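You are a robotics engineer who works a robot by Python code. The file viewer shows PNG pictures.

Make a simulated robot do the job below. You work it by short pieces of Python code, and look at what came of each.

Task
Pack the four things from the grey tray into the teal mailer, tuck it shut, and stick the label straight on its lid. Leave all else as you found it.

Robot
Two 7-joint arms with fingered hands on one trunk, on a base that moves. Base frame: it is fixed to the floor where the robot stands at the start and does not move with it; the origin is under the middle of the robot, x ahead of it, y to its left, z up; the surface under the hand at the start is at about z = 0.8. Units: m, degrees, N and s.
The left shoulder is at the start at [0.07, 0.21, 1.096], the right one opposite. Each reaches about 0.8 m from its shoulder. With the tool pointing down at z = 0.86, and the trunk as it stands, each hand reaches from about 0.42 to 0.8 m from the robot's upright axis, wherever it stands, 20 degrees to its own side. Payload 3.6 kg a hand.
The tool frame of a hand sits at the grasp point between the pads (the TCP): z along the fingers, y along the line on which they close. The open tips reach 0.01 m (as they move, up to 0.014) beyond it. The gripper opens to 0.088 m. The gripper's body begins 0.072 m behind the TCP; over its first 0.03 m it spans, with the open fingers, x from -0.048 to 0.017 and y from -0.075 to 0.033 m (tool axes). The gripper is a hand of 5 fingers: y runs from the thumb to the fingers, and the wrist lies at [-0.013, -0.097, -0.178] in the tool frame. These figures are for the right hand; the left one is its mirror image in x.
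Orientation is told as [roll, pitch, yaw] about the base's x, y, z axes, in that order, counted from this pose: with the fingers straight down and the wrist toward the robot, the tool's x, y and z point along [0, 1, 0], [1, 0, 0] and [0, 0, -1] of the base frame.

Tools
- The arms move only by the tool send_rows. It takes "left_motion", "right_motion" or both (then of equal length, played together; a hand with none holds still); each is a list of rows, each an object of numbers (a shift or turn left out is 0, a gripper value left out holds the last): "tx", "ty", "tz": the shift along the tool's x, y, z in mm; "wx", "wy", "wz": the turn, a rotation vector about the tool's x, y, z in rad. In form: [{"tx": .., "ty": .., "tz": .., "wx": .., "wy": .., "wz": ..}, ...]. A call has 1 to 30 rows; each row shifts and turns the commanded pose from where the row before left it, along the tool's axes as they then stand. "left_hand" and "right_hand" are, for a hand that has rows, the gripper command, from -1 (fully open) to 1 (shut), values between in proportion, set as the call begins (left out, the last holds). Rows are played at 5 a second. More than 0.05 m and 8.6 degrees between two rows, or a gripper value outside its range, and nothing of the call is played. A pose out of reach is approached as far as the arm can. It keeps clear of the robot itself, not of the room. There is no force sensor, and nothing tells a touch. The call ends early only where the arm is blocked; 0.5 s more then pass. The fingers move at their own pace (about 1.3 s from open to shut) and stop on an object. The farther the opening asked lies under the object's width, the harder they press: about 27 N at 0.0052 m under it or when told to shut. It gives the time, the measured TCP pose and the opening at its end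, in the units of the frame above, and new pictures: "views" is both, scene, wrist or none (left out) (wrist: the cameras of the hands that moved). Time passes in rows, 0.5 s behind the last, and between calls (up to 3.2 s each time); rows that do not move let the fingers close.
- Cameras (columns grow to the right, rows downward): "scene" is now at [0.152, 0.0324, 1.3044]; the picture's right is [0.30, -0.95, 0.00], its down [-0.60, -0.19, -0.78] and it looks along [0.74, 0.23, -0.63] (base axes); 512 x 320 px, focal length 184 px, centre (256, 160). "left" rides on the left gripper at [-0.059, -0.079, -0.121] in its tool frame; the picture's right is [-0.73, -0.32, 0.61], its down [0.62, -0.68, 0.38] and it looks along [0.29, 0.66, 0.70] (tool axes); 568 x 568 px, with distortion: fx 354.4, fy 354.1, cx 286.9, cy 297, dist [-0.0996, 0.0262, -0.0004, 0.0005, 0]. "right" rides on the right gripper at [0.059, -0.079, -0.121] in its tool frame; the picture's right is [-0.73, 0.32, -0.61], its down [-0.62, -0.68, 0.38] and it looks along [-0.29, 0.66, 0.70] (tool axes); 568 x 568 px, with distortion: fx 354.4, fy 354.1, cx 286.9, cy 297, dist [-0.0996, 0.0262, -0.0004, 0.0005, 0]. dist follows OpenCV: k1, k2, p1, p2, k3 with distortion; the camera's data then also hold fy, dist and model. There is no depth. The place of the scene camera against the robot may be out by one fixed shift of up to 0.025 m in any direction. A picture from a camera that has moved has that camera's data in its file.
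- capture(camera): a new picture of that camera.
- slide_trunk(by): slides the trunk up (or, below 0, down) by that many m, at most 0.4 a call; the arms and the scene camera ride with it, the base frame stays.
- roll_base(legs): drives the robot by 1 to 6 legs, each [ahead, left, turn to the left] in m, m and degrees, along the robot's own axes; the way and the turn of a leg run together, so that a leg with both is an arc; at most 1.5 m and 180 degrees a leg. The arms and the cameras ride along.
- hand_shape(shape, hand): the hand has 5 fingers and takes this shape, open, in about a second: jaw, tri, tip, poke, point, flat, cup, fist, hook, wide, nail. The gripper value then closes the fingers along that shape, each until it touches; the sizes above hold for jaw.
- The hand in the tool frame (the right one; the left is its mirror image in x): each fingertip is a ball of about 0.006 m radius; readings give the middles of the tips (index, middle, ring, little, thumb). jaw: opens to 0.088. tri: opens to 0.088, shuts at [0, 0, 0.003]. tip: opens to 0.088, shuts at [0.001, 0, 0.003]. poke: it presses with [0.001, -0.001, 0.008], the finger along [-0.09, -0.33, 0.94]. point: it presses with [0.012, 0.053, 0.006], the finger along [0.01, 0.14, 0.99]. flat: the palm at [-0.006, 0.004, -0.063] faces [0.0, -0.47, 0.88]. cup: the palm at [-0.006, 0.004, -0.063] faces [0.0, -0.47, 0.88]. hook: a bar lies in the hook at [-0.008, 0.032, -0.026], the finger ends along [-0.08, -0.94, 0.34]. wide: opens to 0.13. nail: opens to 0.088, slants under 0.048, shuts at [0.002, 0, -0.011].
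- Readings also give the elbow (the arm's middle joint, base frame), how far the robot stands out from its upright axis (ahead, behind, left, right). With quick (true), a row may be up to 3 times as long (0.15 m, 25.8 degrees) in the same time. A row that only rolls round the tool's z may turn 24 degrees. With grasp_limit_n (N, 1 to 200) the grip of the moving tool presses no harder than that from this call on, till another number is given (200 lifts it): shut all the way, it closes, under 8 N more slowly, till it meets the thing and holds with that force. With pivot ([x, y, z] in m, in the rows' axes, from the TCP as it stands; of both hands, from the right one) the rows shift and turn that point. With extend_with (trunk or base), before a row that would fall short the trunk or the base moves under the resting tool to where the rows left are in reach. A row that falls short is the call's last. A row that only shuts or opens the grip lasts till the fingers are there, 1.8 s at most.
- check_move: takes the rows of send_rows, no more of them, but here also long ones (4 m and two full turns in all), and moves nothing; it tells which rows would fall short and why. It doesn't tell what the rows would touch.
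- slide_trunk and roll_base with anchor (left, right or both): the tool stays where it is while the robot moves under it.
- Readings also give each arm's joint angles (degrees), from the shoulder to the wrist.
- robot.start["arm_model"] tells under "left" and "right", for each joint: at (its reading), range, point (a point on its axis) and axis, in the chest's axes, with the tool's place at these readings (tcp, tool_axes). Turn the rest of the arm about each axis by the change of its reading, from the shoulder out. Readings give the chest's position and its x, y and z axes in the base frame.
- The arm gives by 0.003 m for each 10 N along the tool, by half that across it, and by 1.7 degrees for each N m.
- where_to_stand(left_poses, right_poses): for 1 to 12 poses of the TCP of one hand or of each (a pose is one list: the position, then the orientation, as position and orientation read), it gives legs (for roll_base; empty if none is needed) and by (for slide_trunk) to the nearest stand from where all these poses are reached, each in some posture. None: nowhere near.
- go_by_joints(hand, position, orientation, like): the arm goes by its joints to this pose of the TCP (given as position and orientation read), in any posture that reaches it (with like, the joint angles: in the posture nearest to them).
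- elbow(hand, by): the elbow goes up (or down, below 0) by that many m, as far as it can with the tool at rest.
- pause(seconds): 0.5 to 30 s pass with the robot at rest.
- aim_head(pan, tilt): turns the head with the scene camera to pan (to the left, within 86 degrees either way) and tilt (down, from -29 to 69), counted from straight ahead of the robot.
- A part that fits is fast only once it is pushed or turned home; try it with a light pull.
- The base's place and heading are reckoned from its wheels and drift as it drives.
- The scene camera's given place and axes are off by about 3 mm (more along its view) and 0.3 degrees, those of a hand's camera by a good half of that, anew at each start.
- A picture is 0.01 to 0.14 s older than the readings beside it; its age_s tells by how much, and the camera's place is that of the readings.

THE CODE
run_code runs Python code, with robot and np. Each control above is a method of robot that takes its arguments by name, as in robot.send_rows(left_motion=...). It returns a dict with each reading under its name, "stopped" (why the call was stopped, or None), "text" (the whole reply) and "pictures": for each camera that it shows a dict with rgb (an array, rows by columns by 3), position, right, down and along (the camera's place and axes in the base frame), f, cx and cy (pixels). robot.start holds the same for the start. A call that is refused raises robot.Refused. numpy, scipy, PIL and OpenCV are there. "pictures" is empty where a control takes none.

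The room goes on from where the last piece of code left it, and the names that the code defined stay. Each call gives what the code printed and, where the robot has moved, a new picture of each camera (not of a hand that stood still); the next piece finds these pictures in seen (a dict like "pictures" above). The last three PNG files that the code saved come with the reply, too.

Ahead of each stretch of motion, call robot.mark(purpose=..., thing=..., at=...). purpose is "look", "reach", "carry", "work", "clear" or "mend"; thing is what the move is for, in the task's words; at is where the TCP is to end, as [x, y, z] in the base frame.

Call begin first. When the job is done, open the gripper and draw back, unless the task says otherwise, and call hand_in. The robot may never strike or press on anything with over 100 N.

Request:
begin()

```text
The code runs in /workdir/runs/start0.
t: 0.0
left_position: [0.3838, 0.424, 1.0264]
left_orientation: [-0.1, 0.2, 0.0]
left_width: 0.0879
left_shape: jaw
left_fingertips: [[-0.0051, 0.0494, 0.0021], [0.009, 0.05, 0.0031], [0.0228, 0.0499, 0.0003], [0.0357, 0.0476, -0.0153], [0.0005, -0.0499, 0.0008]]
left_joint angles: [-60.9, 76.9, 87.7, 124.6, 85.8, -80.8, 21.7]
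left_elbow: [0.0309, 0.513, 1.0745]
right_position: [0.5443, 0.0111, 1.0262]
right_orientation: [0.0, 0.0, 0.0]
right_width: 0.0876
right_shape: jaw
right_fingertips: [[0.0049, 0.0484, 0.0017], [-0.0086, 0.0504, 0.0037], [-0.0229, 0.0498, 0.0004], [-0.0365, 0.0485, -0.0155], [-0.0005, -0.0501, 0.0004]]
right_joint angles: [110.9, 18.3, -96.1, 96.1, -106.6, 80.8, -100.0]
right_elbow: [0.3505, -0.2769, 1.2009]
trunk travel left (down, up): [-0.632, 0.308]
robot x, y, heading: [-0.0009, -0.0025, -0.2]
stands out: [0.608, 0.267, 0.577, 0.338]
chest position: [0.0005, 0.0001, 1.0977]
chest axes: [[1.0, 0.0, -0.0011], [0.0, 1.0, -0.0007], [0.0011, 0.0007, 1.0]]
head pan, tilt: [17.3, 38.7]
at 0 s; pictures: scene, right, left
```

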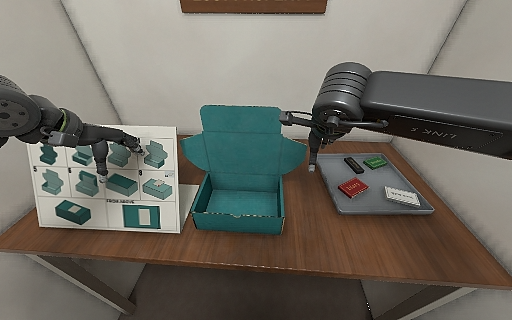

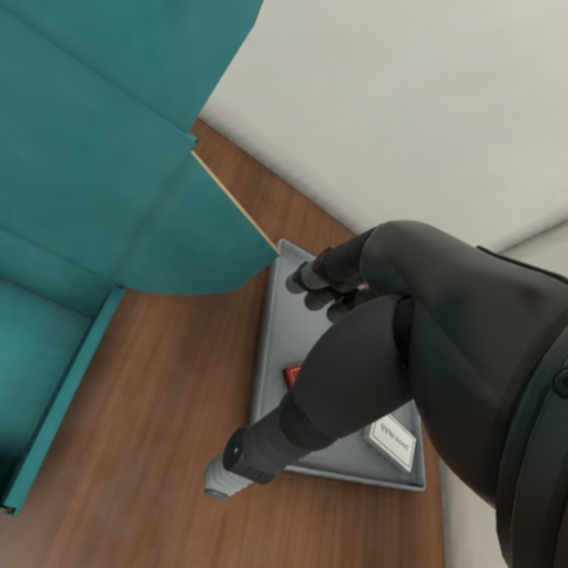

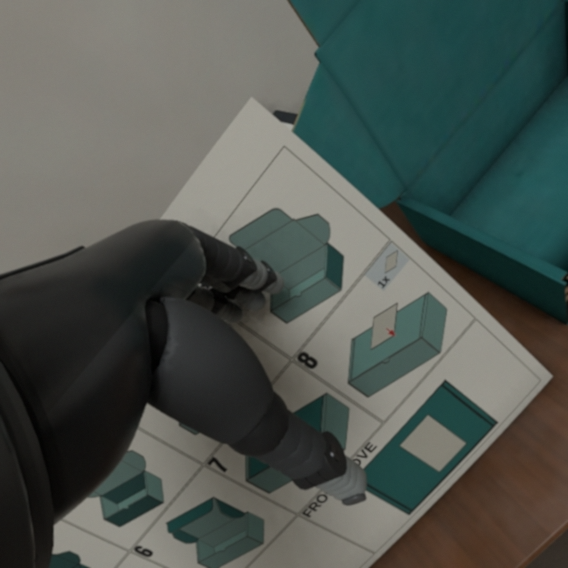

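```python
import numpy as np, cv2
from PIL import Image
print(robot.start.keys())
print(robot.start['arm_model'])
def sv(name, rgb, scale=1, box=None):
    im=Image.fromarray(np.asarray(rgb).astype(np.uint8))
    if box: im=im.crop(box)
    im=im.resize((int(im.width*scale),int(im.height*scale)),Image.BICUBIC)
    im.save(name)
p=robot.start['pictures']
for k in p: print(k,{kk:vv for kk,vv in p[k].items() if kk!='rgb'})
sv('s0.png',p['scene']['rgb'],3)
sv('s1.png',p['scene']['rgb'],6,(20,110,200,245))
sv('s2.png',p['scene']['rgb'],6,(300,130,450,230))
```

```text
dict_keys(['stopped', 'text', 't', 'left_position', 'left_orientation', 'left_width', 'left_shape', 'left_fingertips', 'left_joint angles', 'left_elbow', 'right_position', 'right_orientation', 'right_width', 'right_shape', 'right_fingertips', 'right_joint angles', 'right_elbow', 'trunk travel left (down, up)', 'robot x, y, heading', 'stands out', 'chest position', 'chest axes', 'head pan, tilt', 'pictures', 'arm_model'])
{'left': {'at': [-60.88, 76.87, 87.74, 124.59, 85.84, -80.79, 21.74], 'range': [[-66.0, 170.0], [-23.0, 147.0], [-147.0, 147.0], [2.0, 144.0], [-164.0, 164.0], [-81.0, 81.0], [-172.0, 172.0]], 'point': [[0.0688, 0.1416, -0.0008], [0.0688, 0.2095, -0.0007], [0.0506, 0.2991, -0.0108], [0.0333, 0.5149, -0.0216], [0.12, 0.5078, 0.0226], [0.284, 0.4353, 0.1067], [0.3171, 0.4353, 0.0628]], 'axis': [[0.0, -1.0, -0.0007], [0.4875, 0.0006, -0.8731], [0.1984, -0.9739, 0.11], [0.4536, -0.0083, -0.8912], [-0.8279, 0.3663, -0.4248], [-0.2962, -0.9286, -0.2234], [-0.6027, 0.0003, 0.7979]], 'slides': [False, False, False, False, False, False, False], 'tcp': [0.381, 0.4226, -0.071], 'tool_axes': [[0.0008, 1.0, 0.0002], [1.0, -0.0008, 0.0012], [0.0012, 0.0002, -1.0]]}, 'right': {'at': [110.9, 18.33, -96.11, 96.13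, -106.57, 80.78, -100.03], 'range': [[-66.0, 170.0], [-23.0, 147.0], [-147.0, 147.0], [2.0, 144.0], [-164.0, 164.0], [-81.0, 81.0], [-172.0, 172.0]], 'point': [[0.0688, -0.1432, -0.001], [0.0688, -0.2111, -0.001], [0.1504, -0.2401, 0.0302], [0.3504, -0.2802, 0.1035], [0.3988, -0.1958, 0.1112], [0.4451, -0.0033, 0.1066], [0.4782, -0.0032, 0.0627]], 'axis': [[0.0, -1.0, -0.0007], [0.3577, 0.0007, -0.9338], [0.8865, -0.3148, 0.3393], [-0.3244, 0.1004, 0.9406], [0.2336, 0.9721, -0.0232], [-0.786, 0.1748, -0.593], [0.6024, 0.001, -0.7982]], 'slides': [False, False, False, False, False, False, False], 'tcp': [0.5421, 0.0096, -0.0712], 'tool_axes': [[-0.0002, 1.0, 0.0012], [1.0, 0.0002, 0.0007], [0.0007, 0.0012, -1.0]]}}
scene {'position': array([0.152 , 0.0324, 1.3044]), 'right': array([ 2.978e-01, -9.546e-01,  4.000e-04]), 'down': array([-0.5978, -0.1868, -0.7796]), 'along': array([ 0.7443,  0.2319, -0.6263]), 'f': 183.7, 'cx': 256.0, 'cy': 160.0, 'age_s': 0.105}
right {'position': array([0.466 , 0.0694, 1.1473]), 'right': array([ 0.3253, -0.7262,  0.6057]), 'down': array([-0.6813, -0.6242, -0.3825]), 'along': array([ 0.6557, -0.2882, -0.6978]), 'f': 354.4, 'cx': 286.9, 'cy': 297.0, 'fy': 354.1, 'dist': array([-0.0996,  0.0262, -0.0004,  0.0005,  0.    ]), 'model': 'radial', 'age_s': 0.121}
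left {'position': array([0.3044, 0.366 , 1.1462]), 'right': array([-0.325 , -0.7267, -0.6052]), 'down': array([-0.6815,  0.6237, -0.383 ]), 'along': array([ 0.6557,  0.2879, -0.6979]), 'f': 354.4, 'cx': 286.9, 'cy': 297.0, 'fy': 354.1, 'dist': array([-0.0996,  0.0262, -0.0004,  0.0005,  0.    ]), 'model': 'radial', 'age_s': 0.092}
at 0 s; pictures: s0.png, s1.png, s2.png
```

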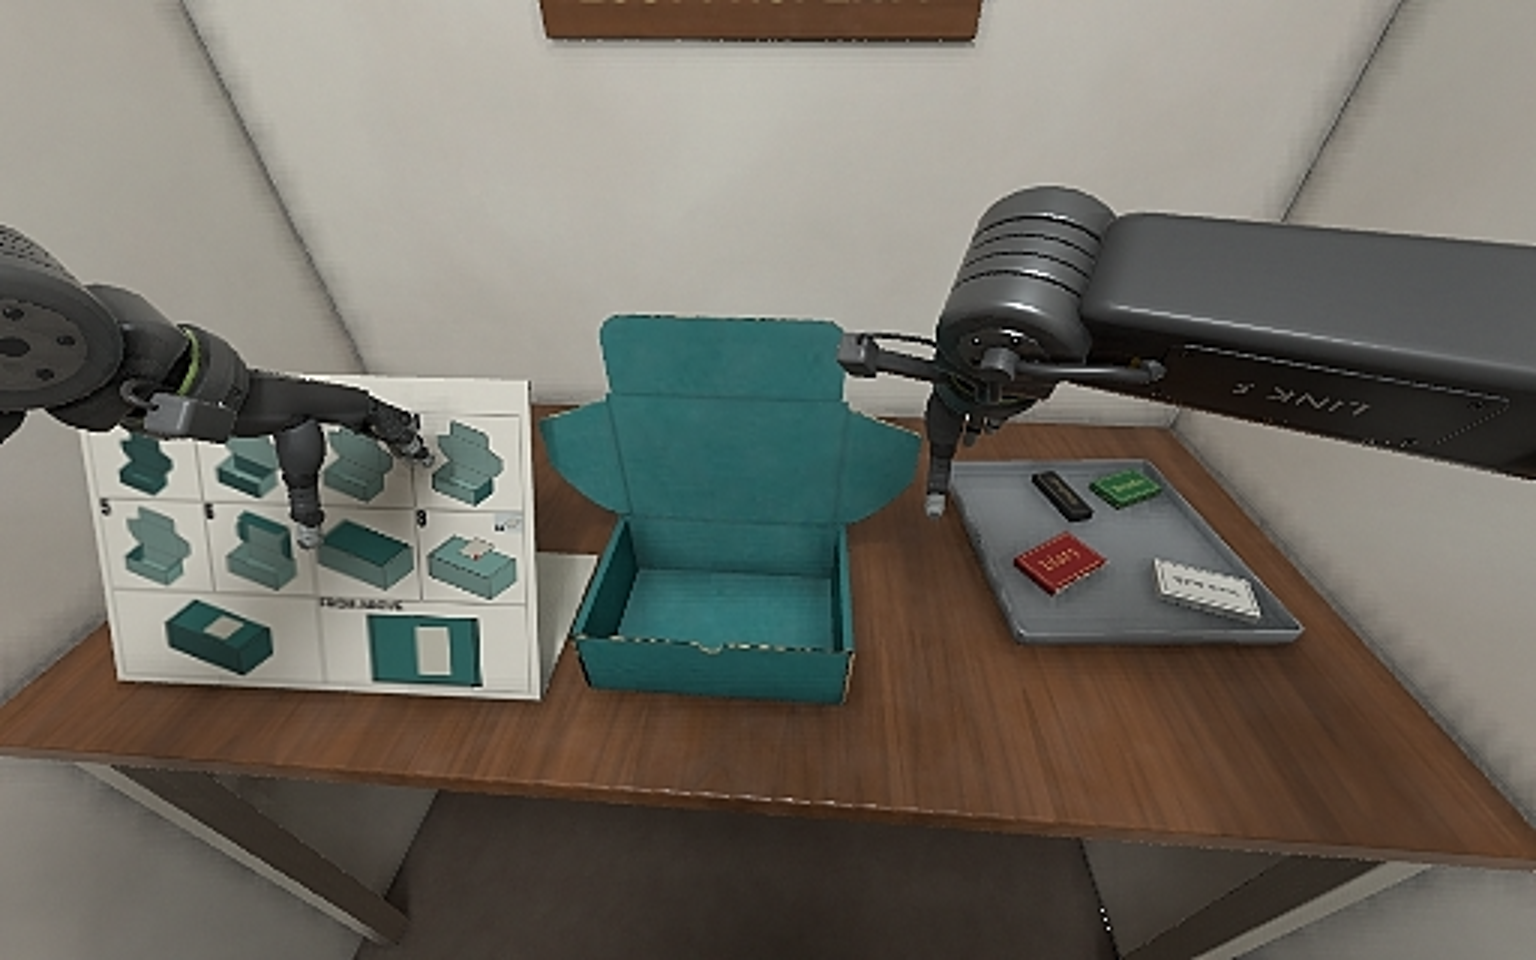

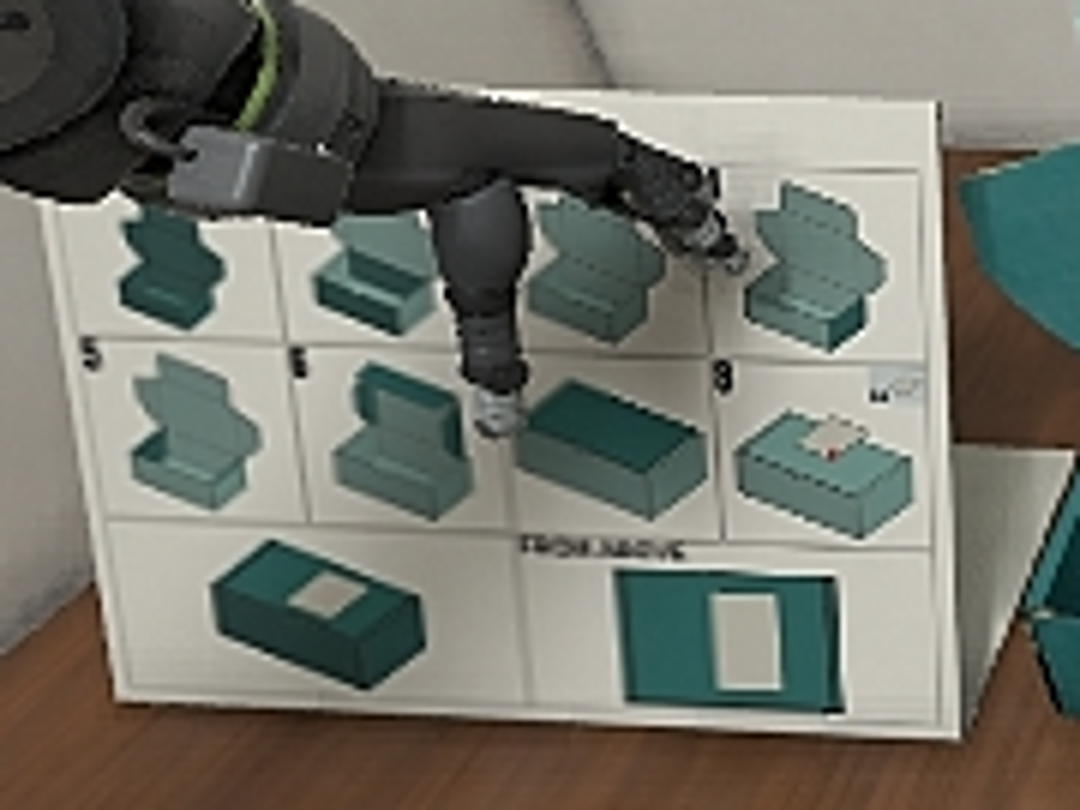

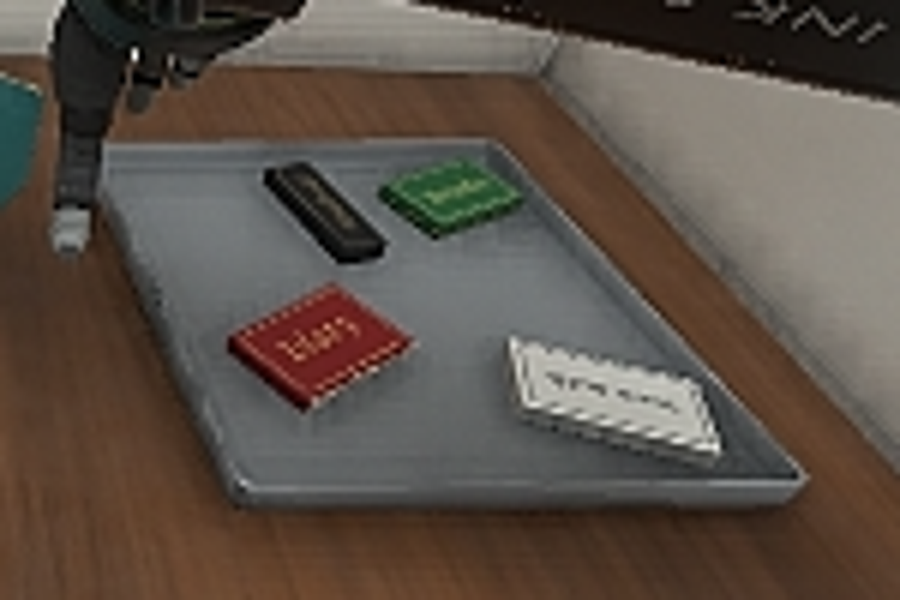

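```python
from scipy.spatial.transform import Rotation as Rot
P0=robot.start['pictures']
def ray(c,u,v):
    if 'dist' in c:
        K=np.array([[c['f'],0,c['cx']],[0,c['fy'],c['cy']],[0,0,1]])
        x,y=cv2.undistortPointsIter(np.array([[[u,v]]],float),K,np.array(c['dist']),None,None,(3,50,1e-9))[0,0]
    else:
        x=(u-c['cx'])/c['f']; y=(v-c['cy'])/c['f']
    d=np.array(c['along'])+x*np.array(c['right'])+y*np.array(c['down'])
    return np.array(c['position']),d/np.linalg.norm(d)
def onz(c,u,v,z):
    o,d=ray(c,u,v); return o+d*(z-o[2])/d[2]
def proj(c,P):
    P=np.atleast_2d(P)-np.array(c['position'])
    X=P@np.array(c['right']);Y=P@np.array(c['down']);Z=P@np.array(c['along'])
    x=X/Z;y=Y/Z
    if 'dist' in c:
        k1,k2,p1,p2,k3=c['dist']; r2=x*x+y*y; s=1+k1*r2+k2*r2*r2+k3*r2**3
        xd=x*s+2*p1*x*y+p2*(r2+2*x*x); yd=y*s+p1*(r2+2*y*y)+2*p2*x*y
        return np.stack([c['f']*xd+c['cx'],c['fy']*yd+c['cy']],1)
    return np.stack([c['f']*x+c['cx'],c['f']*y+c['cy']],1)
def tri(obs):
    A=np.zeros((3,3));b=np.zeros(3);rs=[]
    for c,u,v in obs:
        o,d=ray(c,u,v); M=np.eye(3)-np.outer(d,d);A+=M;b+=M@o;rs.append((o,M))
    X=np.linalg.solve(A,b)
    return X,[float(np.linalg.norm(M@(X-o))) for o,M in rs]
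np.set_printoptions(precision=4,suppress=True)
S=P0['scene']
for n,(u,v) in dict(tabFL=(0,752),tabFR=(1536,865),tabBR=(1170,428),tabBL=(535,405),tabL=(0,705),boxFL=(591,687),boxFR=(843,703),trayFL=(1020,642),trayFR=(1300,640),trayBR=(1148,470),sheetFL=(120,680),sheetFR=(541,698),sheetB=(598,555),red=(1060,560),white=(1207,587),black=(1062,495),green=(1125,487)).items():
    print(n,onz(S,u/3,v/3,0.8))
sv('s0.png',P0['left']['rgb'],2)
sv('s1.png',P0['right']['rgb'],2)
sv('s2.png',P0['left']['rgb'],8,(230,70,350,170))
```

```text
tabFL [0.1691 0.7653 0.8   ]
tabFR [ 0.4716 -0.4972  0.8   ]
tabBR [ 1.0814 -0.3755  0.8   ]
tabBL [0.8303 0.673  0.8   ]
tabL [0.1975 0.8254 0.8   ]
boxFL [0.3847 0.2894 0.8   ]
boxFR [0.4428 0.0465 0.8   ]
trayFL [ 0.5676 -0.1206  0.8   ]
trayFR [ 0.6599 -0.4078  0.8   ]
trayBR [ 0.9438 -0.3162  0.8   ]
sheetFL [0.2502 0.7458 0.8   ]
sheetFR [0.3598 0.3298 0.8   ]
sheetB [0.5452 0.3773 0.8   ]
red [ 0.7083 -0.173   0.8   ]
white [ 0.7136 -0.3341  0.8   ]
black [ 0.8431 -0.1877  0.8   ]
green [ 0.8893 -0.276   0.8   ]
at 0 s; pictures: s0.png, s1.png, s2.png
```

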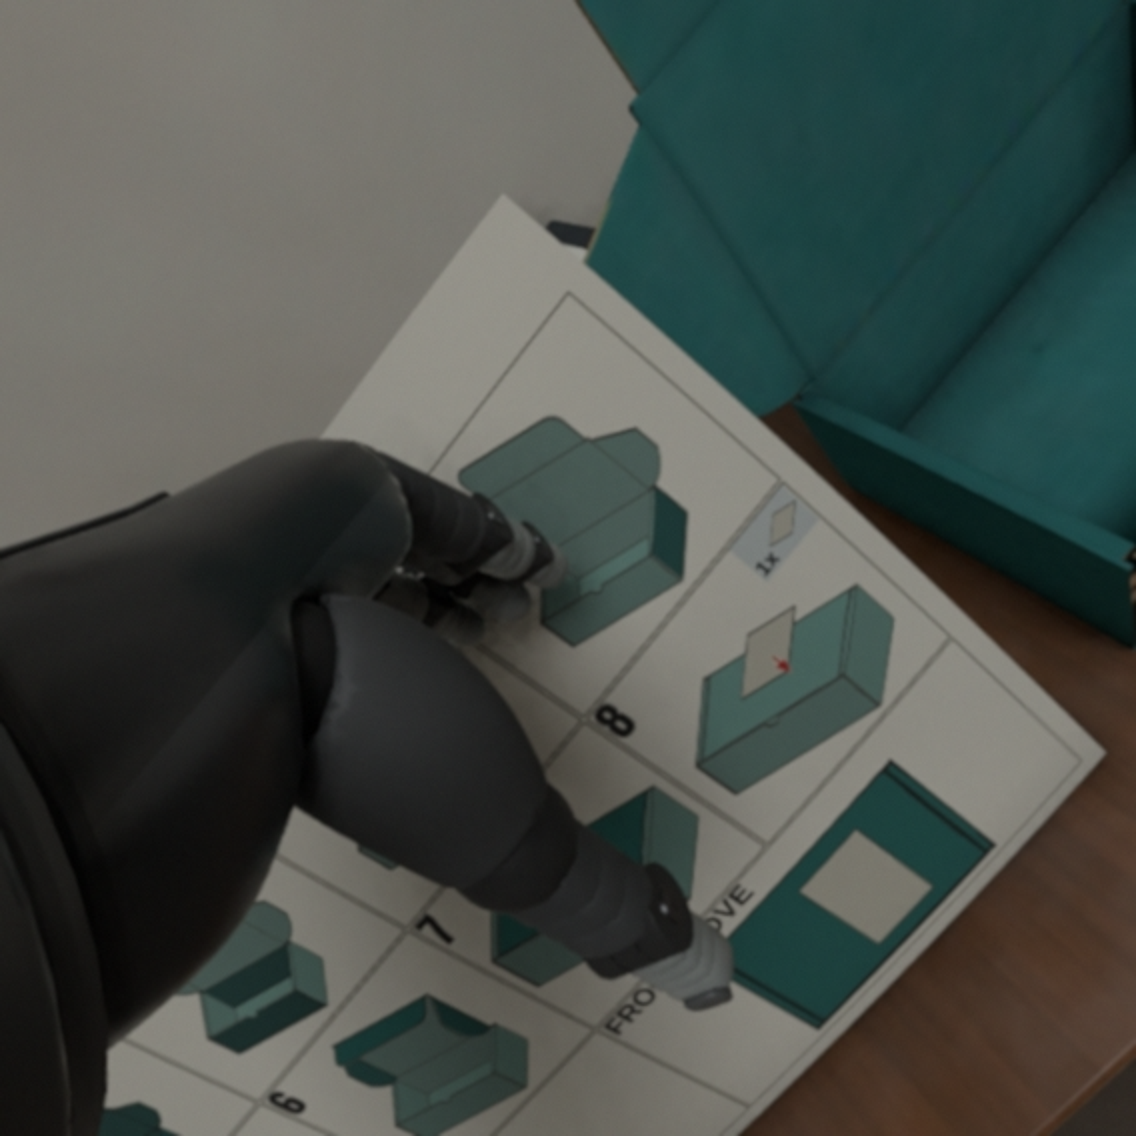

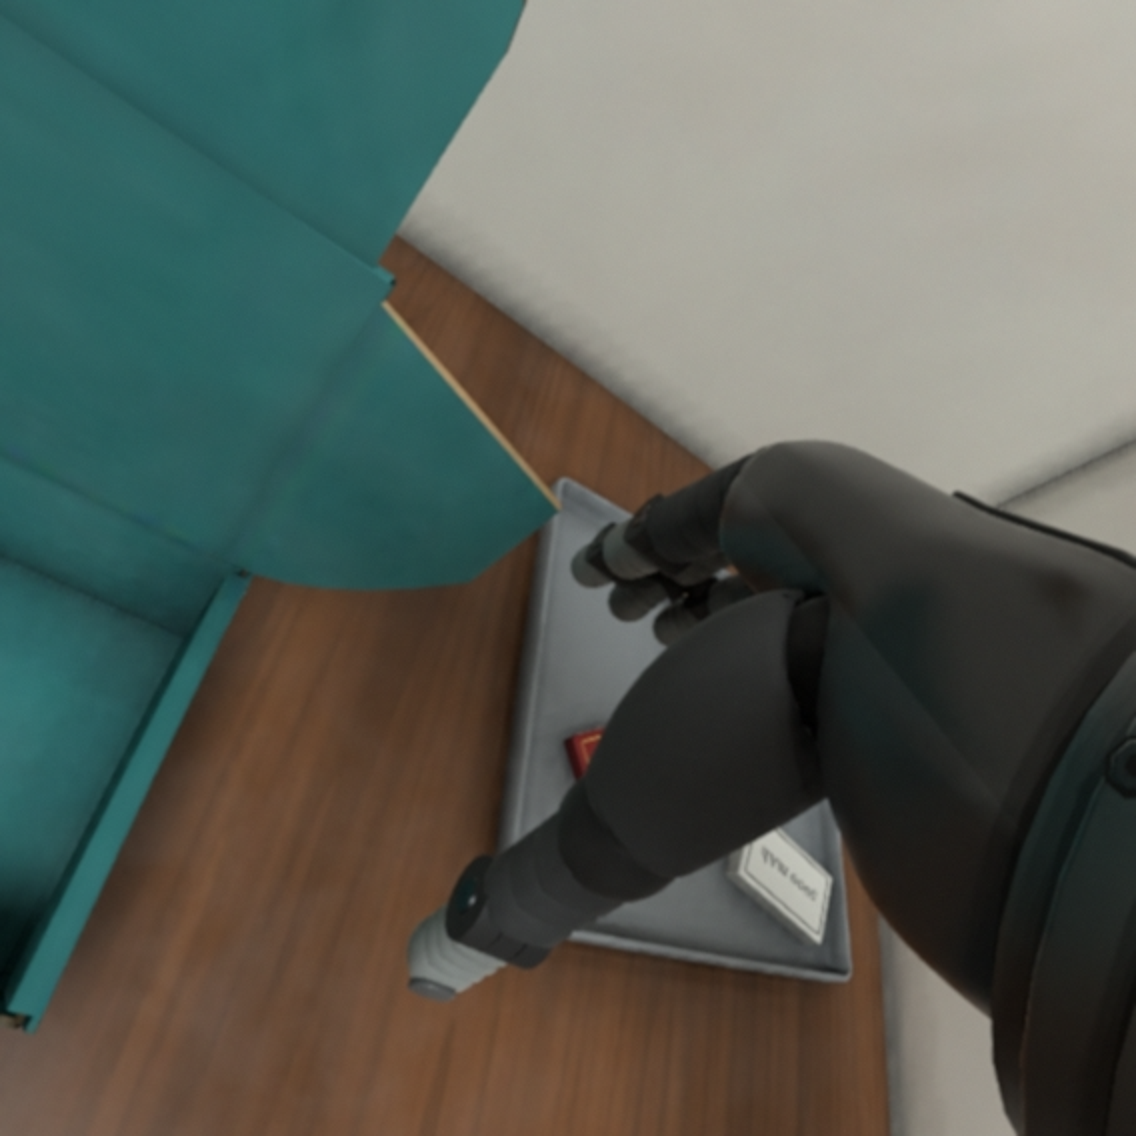

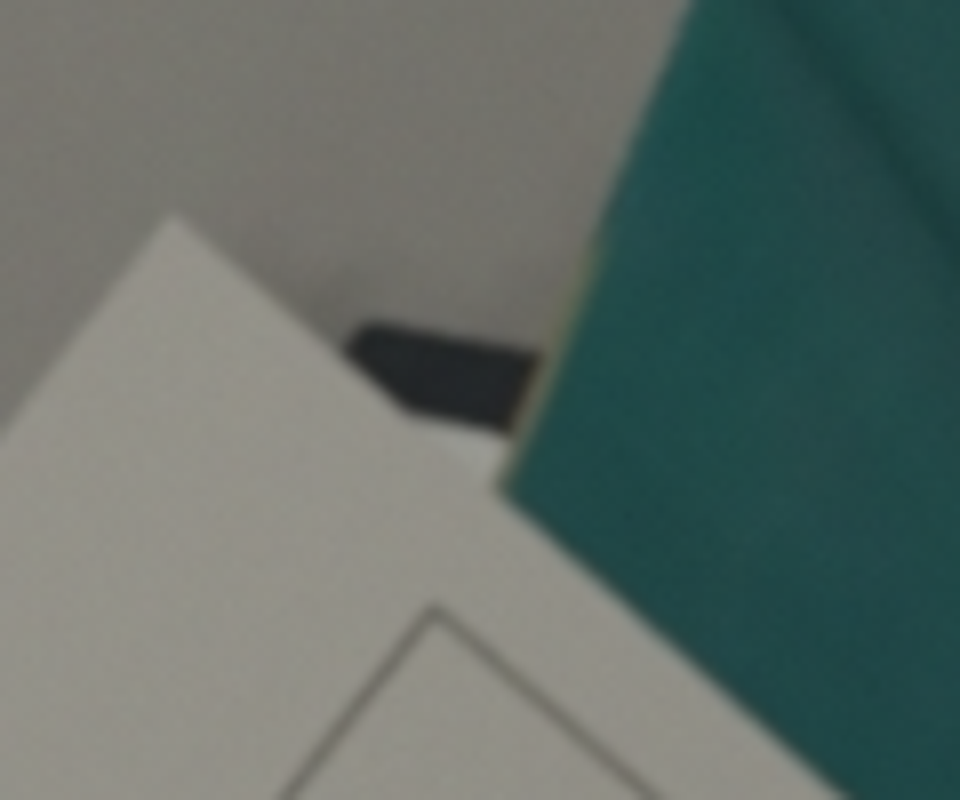

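```python
import time
def cap(cam,n=4):
    ims=[]
    for i in range(n):
        r=robot.capture(camera=cam); c=r['pictures'][cam]; ims.append(c['rgb'].astype(float))
    c=dict(c); c['rgb']=np.mean(ims,0); return c
t0=time.time()
S0=cap('scene',8); L0=cap('left',3); R0=cap('right',3)
print(time.time()-t0)
from PIL import ImageDraw
def zoom(name,c,box,scale,step=10,gamma=1.0,pts=None,lines=None,grid=True):
    a=np.clip(np.asarray(c['rgb'],float)/255,0,1)**gamma*255
    x0,y0,x1,y1=box
    im=Image.fromarray(a.astype(np.uint8)).crop(box).resize((int((x1-x0)*scale),int((y1-y0)*scale)),Image.BICUBIC)
    d=ImageDraw.Draw(im)
    f=lambda u,v:((u+OFF-x0)*scale,(v+OFF-y0)*scale)
    if grid:
        for u in range((x0//step+1)*step,x1,step):
            X=f(u,0)[0]; d.line([(X,0),(X,8)],fill=(255,255,0)); d.text((X+2,8),str(u),fill=(255,255,0))
        for v in range((y0//step+1)*step,y1,step):
            Y=f(0,v)[1]; d.line([(0,Y),(8,Y)],fill=(255,255,0)); d.text((10,Y-5),str(v),fill=(255,255,0))
    if pts is not None:
        for u,v in pts:
            X,Y=f(u,v); d.ellipse([X-3,Y-3,X+3,Y+3],outline=(255,0,0))
    if lines is not None:
        for ln in lines:
            d.line([f(u,v) for u,v in ln],fill=(255,0,255),width=1)
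    im.save(name)
OFF=0.0
zoom('s0.png',S0,(170,95,320,245),8,gamma=0.7)
zoom('s1.png',S0,(310,140,440,225),10,gamma=0.8)
zoom('s2.png',S0,(0,0,512,320),3,step=50,gamma=0.6)
print(S0['position'],S0['along'])
```

```text
6.1187052726745605
[0.152  0.0324 1.3044] [ 0.7443  0.2319 -0.6263]
at 0 s; pictures: s0.png, s1.png, s2.png
```

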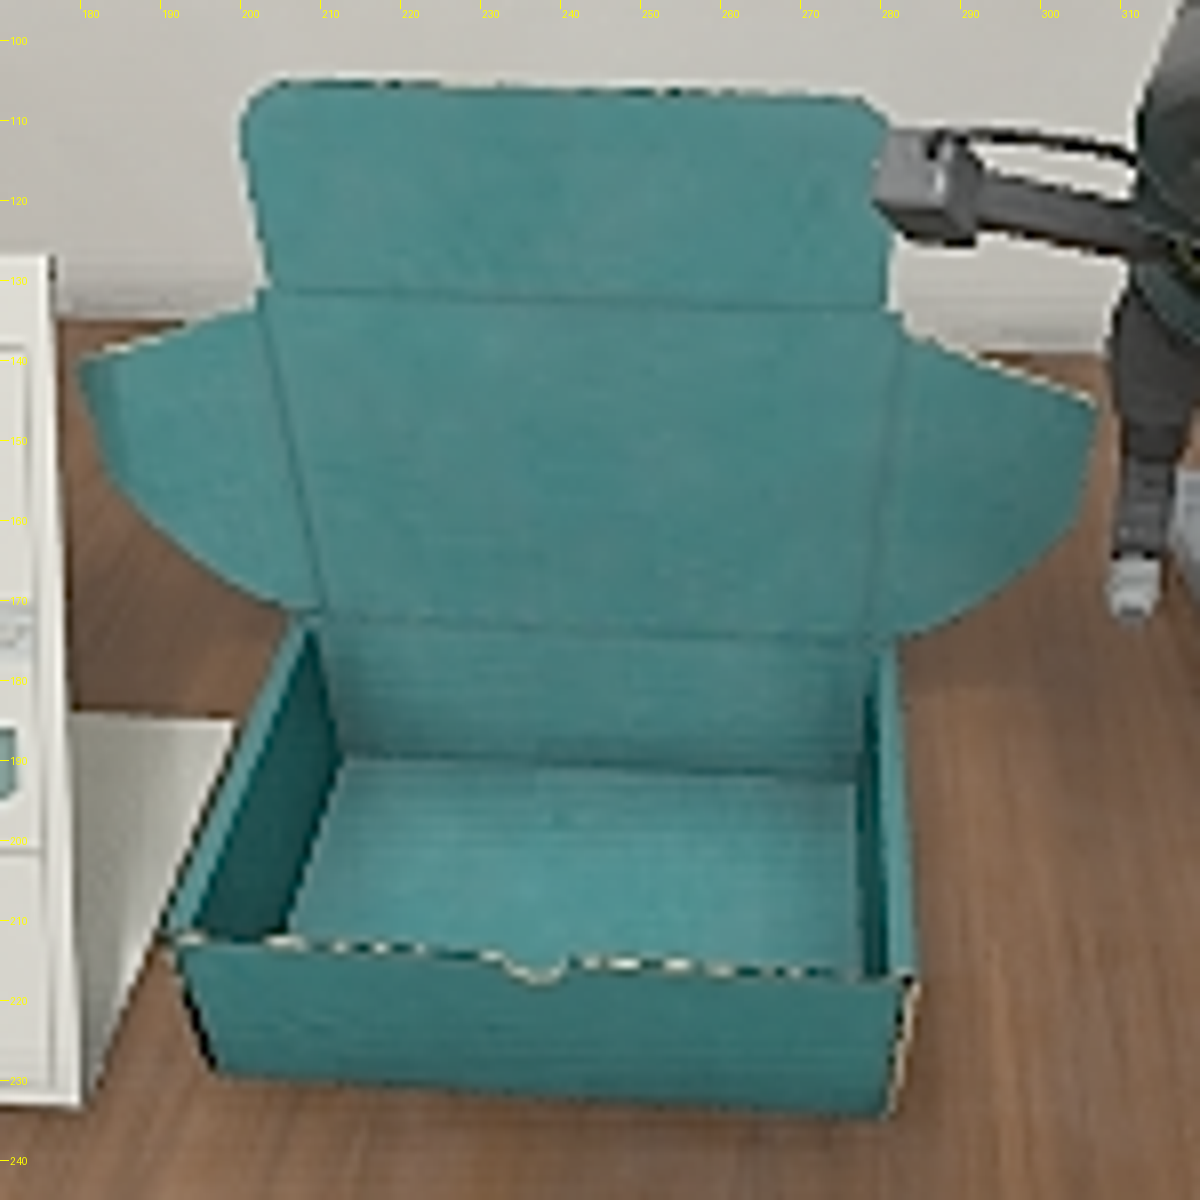

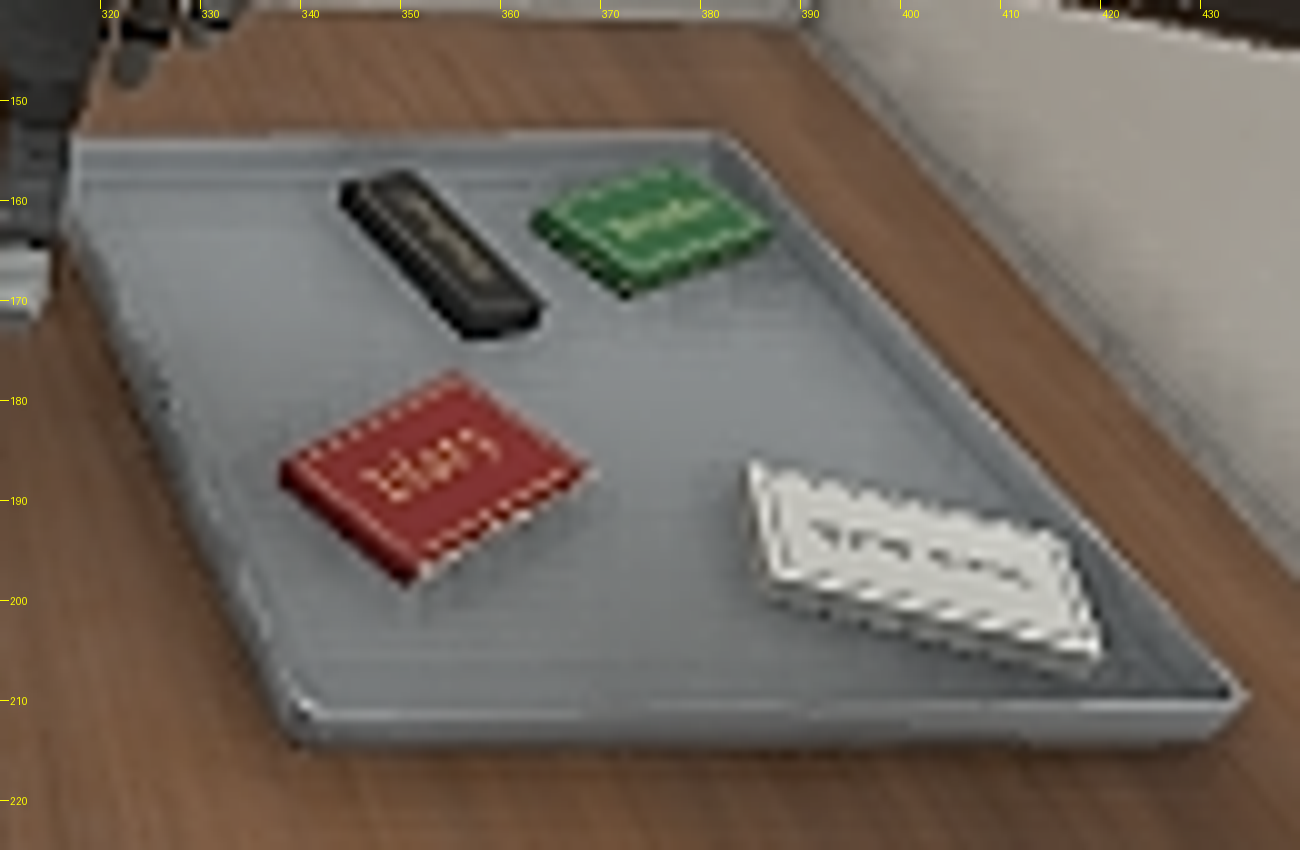

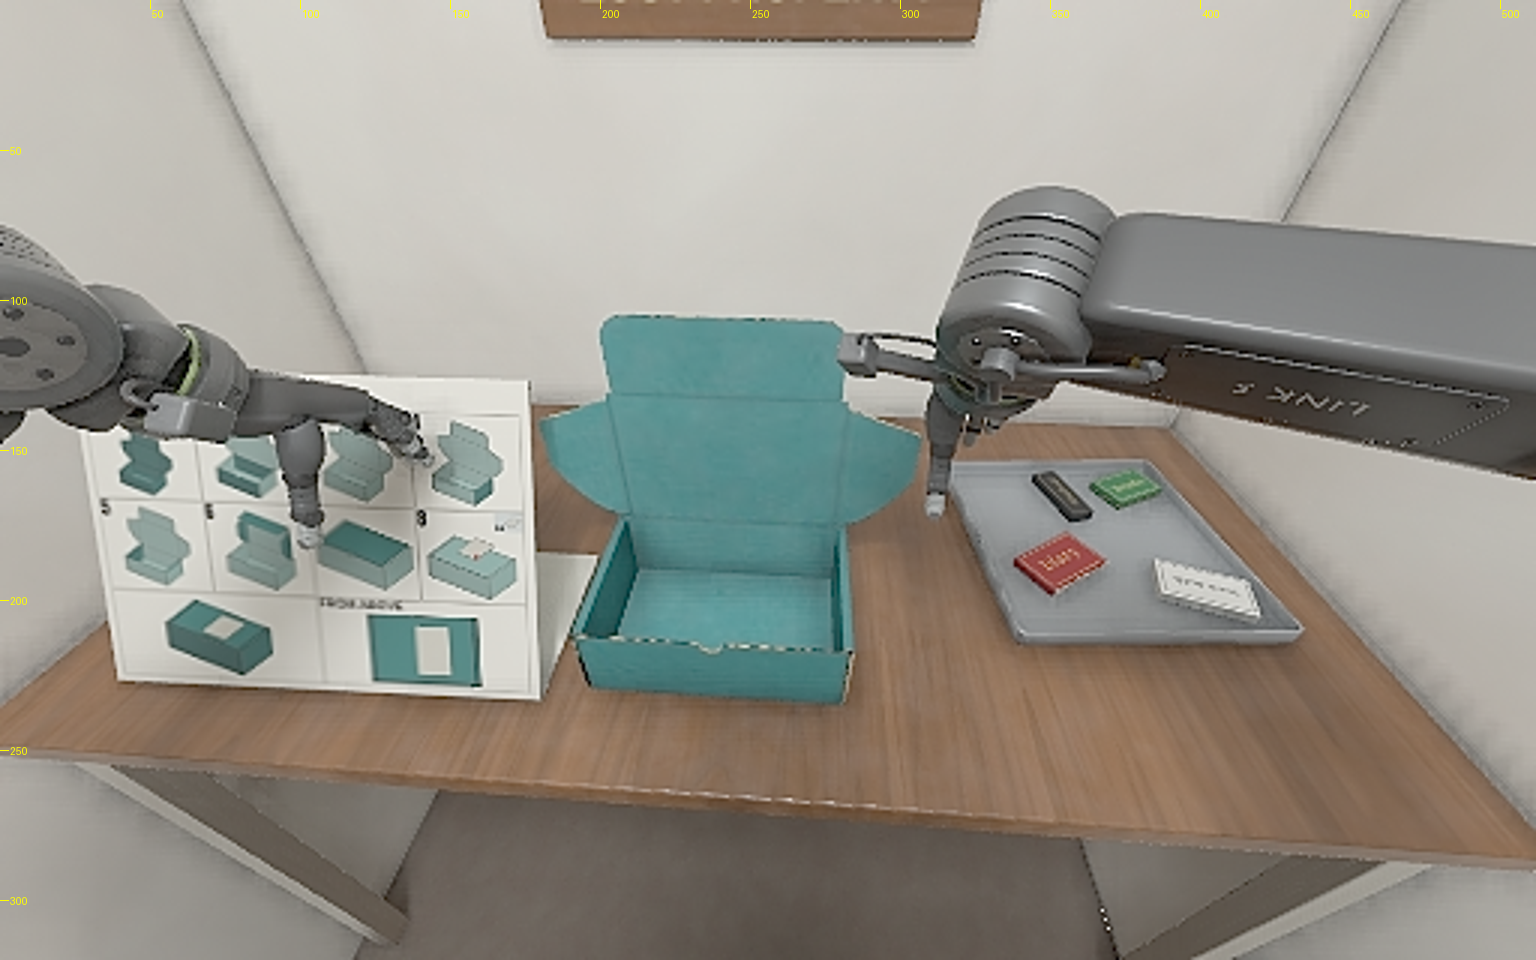

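```python
from scipy.optimize import least_squares
z8=lambda x,y:(170+x/8,95+y/8)
corr={
'lidTL':(z8(258,293),L0,(630/2,107/2)),
'wingL':(z8(79,358),L0,(585/2,262/2)),
'lidTR':(z8(902,315),R0,(395/2,280/2)),
'wingR':(z8(1097,403),R0,(558/2,512/2)),
'RwallTB':(z8(897,645),R0,(248/2,576/2)),
'RwallTF':(z8(915,982),R0,(37/2,1030/2)),
'floorBR':(z8(857,780),R0,(185/2,637/2)),
'LwallTB':(z8(295,615),L0,(797/2,402/2)),
'sheetTR':(z8(52,257),L0,(503/2,193/2)),
'sheetBR':(z8(82,1107),L0,(1106/2,752/2)),
'trayFR':((435,209.5),R0,(851/2,977/2)),
'white':((420,205),R0,(820/2,940/2)),
}
def shifted(c,s):
    c=dict(c); c['position']=np.array(c['position'])+s; return c
def res(s):
    c=shifted(S0,s); r=[]
    for n,(a,h,b) in corr.items():
        X,e=tri([(c,*a),(h,b[0]-.5,b[1]-.5)]); r+=list(proj(c,X)[0]-a)
    r+=list(proj(c,[0.4943,0.0111,1.0255])[0]-z8(1133,600))
    r+=list(proj(c,[0.334,0.424,1.0255])[0]-np.array([309/3,536/3]))
    return np.array(r)
o=least_squares(res,np.zeros(3)); print(o.x,res(o.x).round(1), res(np.zeros(3)).round(1))
SH=o.x
Sc=shifted(S0,SH)
TH=np.radians(13.5)
def uv(P,th=None):
    th=TH if th is None else th
    return np.array([P[0]*np.cos(th)+P[1]*np.sin(th),-P[0]*np.sin(th)+P[1]*np.cos(th),P[2]])
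for n,(a,h,b) in corr.items():
    X,e=tri([(Sc,*a),(h,b[0]-.5,b[1]-.5)]); print(n,X,uv(X),np.round(e,4))
for n,(u,v,z) in dict(floorR1=(1085,840,0),floorR2=(1118,960,0),floorL1=(437,795,0),floorL2=(355,960,0),tabFL=(0,752,.8),tabFR=(1536,862,.8),tabBR=(1170,428,.8),tabR=(1536,800,.8),tabL=(0,707,.8),tabBL=(535,405,.8)).items():
    X=onz(Sc,u/3,v/3,z);print(n,X,uv(X))
```

```text
[ 0.016   0.0061 -0.0067] [-0.1 -0.7 -0.2 -1.2 -0.2 -0.1  0.1 -0.1 -0.3 -0.1  0.1  0.  -0.1 -0.
  0.  -0.1 -0.2 -0.6 -0.1  0.1 -0.2  0.1 -0.   0.  -0.   0.1  0.3  1. ] [-0.2 -1.1 -0.2 -1.8 -0.9 -0.5 -0.2  0.1 -1.  -0.2 -0.7 -0.1 -0.7 -0.1
  0.3 -1.2 -0.2 -0.8  1.4 -1.6 -0.2  0.2 -0.1  0.1 -2.8 -2.7  6.5 -2.4]
lidTL [0.5537 0.3163 1.0395] [0.6122 0.1783 1.0395] [0.0019 0.0019]
wingL [0.5101 0.3605 1.0326] [0.5801 0.2315 1.0326] [0.0033 0.0033]
lidTR [0.6123 0.0997 1.034 ] [ 0.6187 -0.046   1.034 ] [0.0006 0.0006]
wingR [0.6172 0.0285 1.0083] [ 0.6068 -0.1164  1.0083] [0.0003 0.0003]
RwallTB [0.6067 0.0874 0.8848] [ 0.6103 -0.0566  0.8848] [0.0011 0.0011]
RwallTF [0.4536 0.0505 0.8846] [ 0.4529 -0.0568  0.8846] [0.0002 0.0002]
floorBR [0.606  0.0969 0.8002] [ 0.6119 -0.0473  0.8002] [0.0004 0.0004]
LwallTB [0.5492 0.3275 0.8863] [0.6104 0.1902 0.8863] [0.0005 0.0005]
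sheetTR [0.516  0.3653 1.0649] [0.587  0.2347 1.0649] [0.0016 0.0016]
sheetBR [0.3687 0.3278 0.8053] [0.435  0.2327 0.8053] [0.0003 0.0003]
trayFR [ 0.6629 -0.3858  0.8232] [ 0.5546 -0.5299  0.8232] [0.0006 0.0006]
white [ 0.6756 -0.353   0.8175] [ 0.5746 -0.501   0.8175] [0. 0.]
floorR1 [ 0.7682 -0.4636 -0.    ] [ 0.6387 -0.6301 -0.    ]
floorR2 [ 0.5784 -0.4956  0.    ] [ 0.4468 -0.6169  0.    ]
floorL1 [0.4388 0.8839 0.    ] [0.633 0.757 0.   ]
floorL2 [ 0.1684  0.8183 -0.    ] [ 0.3548  0.7564 -0.    ]
tabFL [0.1848 0.7617 0.8   ] [0.3576 0.6975 0.8   ]
tabFR [ 0.4859 -0.4856  0.8   ] [ 0.3592 -0.5857  0.8   ]
tabBR [ 1.0851 -0.3641  0.8   ] [ 0.9701 -0.6074  0.8   ]
tabR [ 0.5428 -0.5186  0.8   ] [ 0.4068 -0.631   0.8   ]
tabL [0.2116 0.8183 0.8   ] [0.3968 0.7463 0.8   ]
tabBL [0.8373 0.6706 0.8   ] [0.9707 0.4566 0.8   ]
at 0 s; pictures: none, as the robot has not moved
```

```python
z10=lambda x,y:(310+x/10,140+y/10)
items=dict(red=([(278,468),(455,369),(592,466),(412,570)],0.816),white=([(750,460),(1062,532),(1102,650),(765,575)],0.8175),black=([(338,183),(405,168),(548,303),(470,322)],0.82),green=([(530,212),(672,160),(775,228),(628,283)],0.82),tray=([(300,710),(1248,695),(725,133),(20,140)],0.823))
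for n,(pts,z) in items.items():
    Q=np.array([onz(Sc,*z10(*p),z) for p in pts]); U=np.array([uv(q) for q in Q])
    e=np.roll(U,-1,0)-U
    print(n,'centre',Q.mean(0),'uv',U.mean(0),'edges',np.linalg.norm(e,axis=1),'ang(table)',np.degrees(np.arctan2(e[:,1],e[:,0])).round(1)); print(U[:,:2].round(3).tolist())
AM=robot.start['arm_model']
def fk(side,q,full=False):
    m=AM[side]; R=np.eye(3); t=np.zeros(3); pts=[];axs=[]
    for i in range(7):
        a=np.array(m['axis'][i]);a=a/np.linalg.norm(a); p=np.array(m['point'][i])
        pts.append(R@p+t); axs.append(R@a)
        Ri=Rot.from_rotvec(a*np.radians(q[i]-m['at'][i])).as_matrix()
        t=R@(p-Ri@p)+t; R=R@Ri
    P=R@np.array(m['tcp'])+t; T=R@np.array(m['tool_axes']).T
    return (P,T,np.array(pts),np.array(axs)) if full else (P,T)
R0m=np.array([[0,1,0],[1,0,0],[0,0,-1.]]).T
def ori2R(o): return Rot.from_euler('xyz',o,degrees=True).as_matrix()@R0m
def R2ori(R): return Rot.from_matrix(R@R0m.T).as_euler('xyz',degrees=True)
for s in ('left','right'):
    print(fk(s,AM[s]['at'],True)[2]); 
    P,T,pts,axs=fk(s,[0,0,0,0,0,0,0],True); print('zero',P,'\n',T,'\n',pts,'\n',axs)
```

```text
red centre [ 0.7001 -0.1583  0.816 ] uv [ 0.6438 -0.3174  0.816 ] edges [0.0979 0.0566 0.0954 0.0544] ang(table) [ -55.3 -146.8  123.4   35.8]
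[[0.639, -0.261], [0.695, -0.342], [0.647, -0.373], [0.595, -0.293]]
white centre [ 0.7044 -0.3088  0.8175] uv [ 0.6129 -0.4647  0.8175] edges [0.0942 0.0534 0.0959 0.057 ] ang(table) [-106.9  161.    75.3  -20.5]
[[0.653, -0.429], [0.625, -0.519], [0.575, -0.502], [0.599, -0.409]]
black centre [ 0.8284 -0.1695  0.82  ] uv [ 0.7659 -0.3582  0.82  ] edges [0.0339 0.0881 0.0366 0.0881] ang(table) [ -68.5 -162.2  111.1   16. ]
[[0.802, -0.33], [0.814, -0.361], [0.73, -0.388], [0.717, -0.354]]
green centre [ 0.8693 -0.2547  0.82  ] uv [ 0.7858 -0.4505  0.82  ] edges [0.0843 0.0491 0.0839 0.0479] ang(table) [ -61.5 -153.9  117.7   26.5]
[[0.787, -0.403], [0.828, -0.477], [0.784, -0.498], [0.745, -0.424]]
tray centre [ 0.7543 -0.1974  0.823 ] uv [ 0.6874 -0.3681  0.823 ] edges [0.2951 0.2906 0.3062 0.2915] ang(table) [ -85.1    4.9   94.8 -172.9]
[[0.53, -0.236], [0.555, -0.53], [0.845, -0.505], [0.819, -0.2]]
[[ 0.0688  0.1416 -0.0008]
 [ 0.0688  0.2095 -0.0007]
 [ 0.0506  0.2991 -0.0108]
 [ 0.0333  0.5149 -0.0216]
 [ 0.12    0.5078  0.0226]
 [ 0.284   0.4353  0.1067]
 [ 0.3171  0.4353  0.0628]]
zero [ 0.0399  0.1974 -0.799 ] 
 [[ 0.      0.7993 -0.601 ]
 [ 1.      0.0004  0.0005]
 [ 0.0006 -0.601  -0.7993]] 
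 [[ 0.0688  0.1416 -0.0008]
 [ 0.0688  0.2095 -0.0007]
 [ 0.0688  0.2096 -0.0927]
 [ 0.0982  0.2098 -0.3075]
 [ 0.0692  0.2098 -0.4007]
 [ 0.0694  0.21   -0.5987]
 [ 0.0694  0.21   -0.6537]] 
 [[ 0.     -1.     -0.0007]
 [ 1.     -0.      0.001 ]
 [-0.0009 -0.0007  1.    ]
 [-0.     -1.     -0.0006]
 [-0.0009 -0.0006  1.    ]
 [ 0.0001 -1.     -0.0007]
 [-0.001  -0.0006  1.    ]]
[[ 0.0688 -0.1432 -0.001 ]
 [ 0.0688 -0.2111 -0.001 ]
 [ 0.1504 -0.2401  0.0302]
 [ 0.3504 -0.2802  0.1035]
 [ 0.3988 -0.1958  0.1112]
 [ 0.4451 -0.0033  0.1066]
 [ 0.4782 -0.0032  0.0627]]
zero [ 0.04   -0.1981 -0.7995] 
 [[-0.0002  0.7992 -0.601 ]
 [ 1.      0.0006  0.0005]
 [ 0.0007 -0.601  -0.7992]] 
 [[ 0.0688 -0.1432 -0.001 ]
 [ 0.0688 -0.2111 -0.0011]
 [ 0.0689 -0.2111 -0.0931]
 [ 0.0983 -0.211  -0.3079]
 [ 0.0693 -0.2109 -0.4011]
 [ 0.0695 -0.2108 -0.5991]
 [ 0.0695 -0.2108 -0.6541]] 
 [[ 0.     -1.     -0.0007]
 [-1.      0.     -0.001 ]
 [ 0.001   0.0006 -1.    ]
 [ 0.     -1.     -0.0006]
 [ 0.001   0.0006 -1.    ]
 [ 0.0001 -1.     -0.0007]
 [ 0.001   0.0007 -1.    ]]
at 0 s; pictures: none, as the robot has not moved
```

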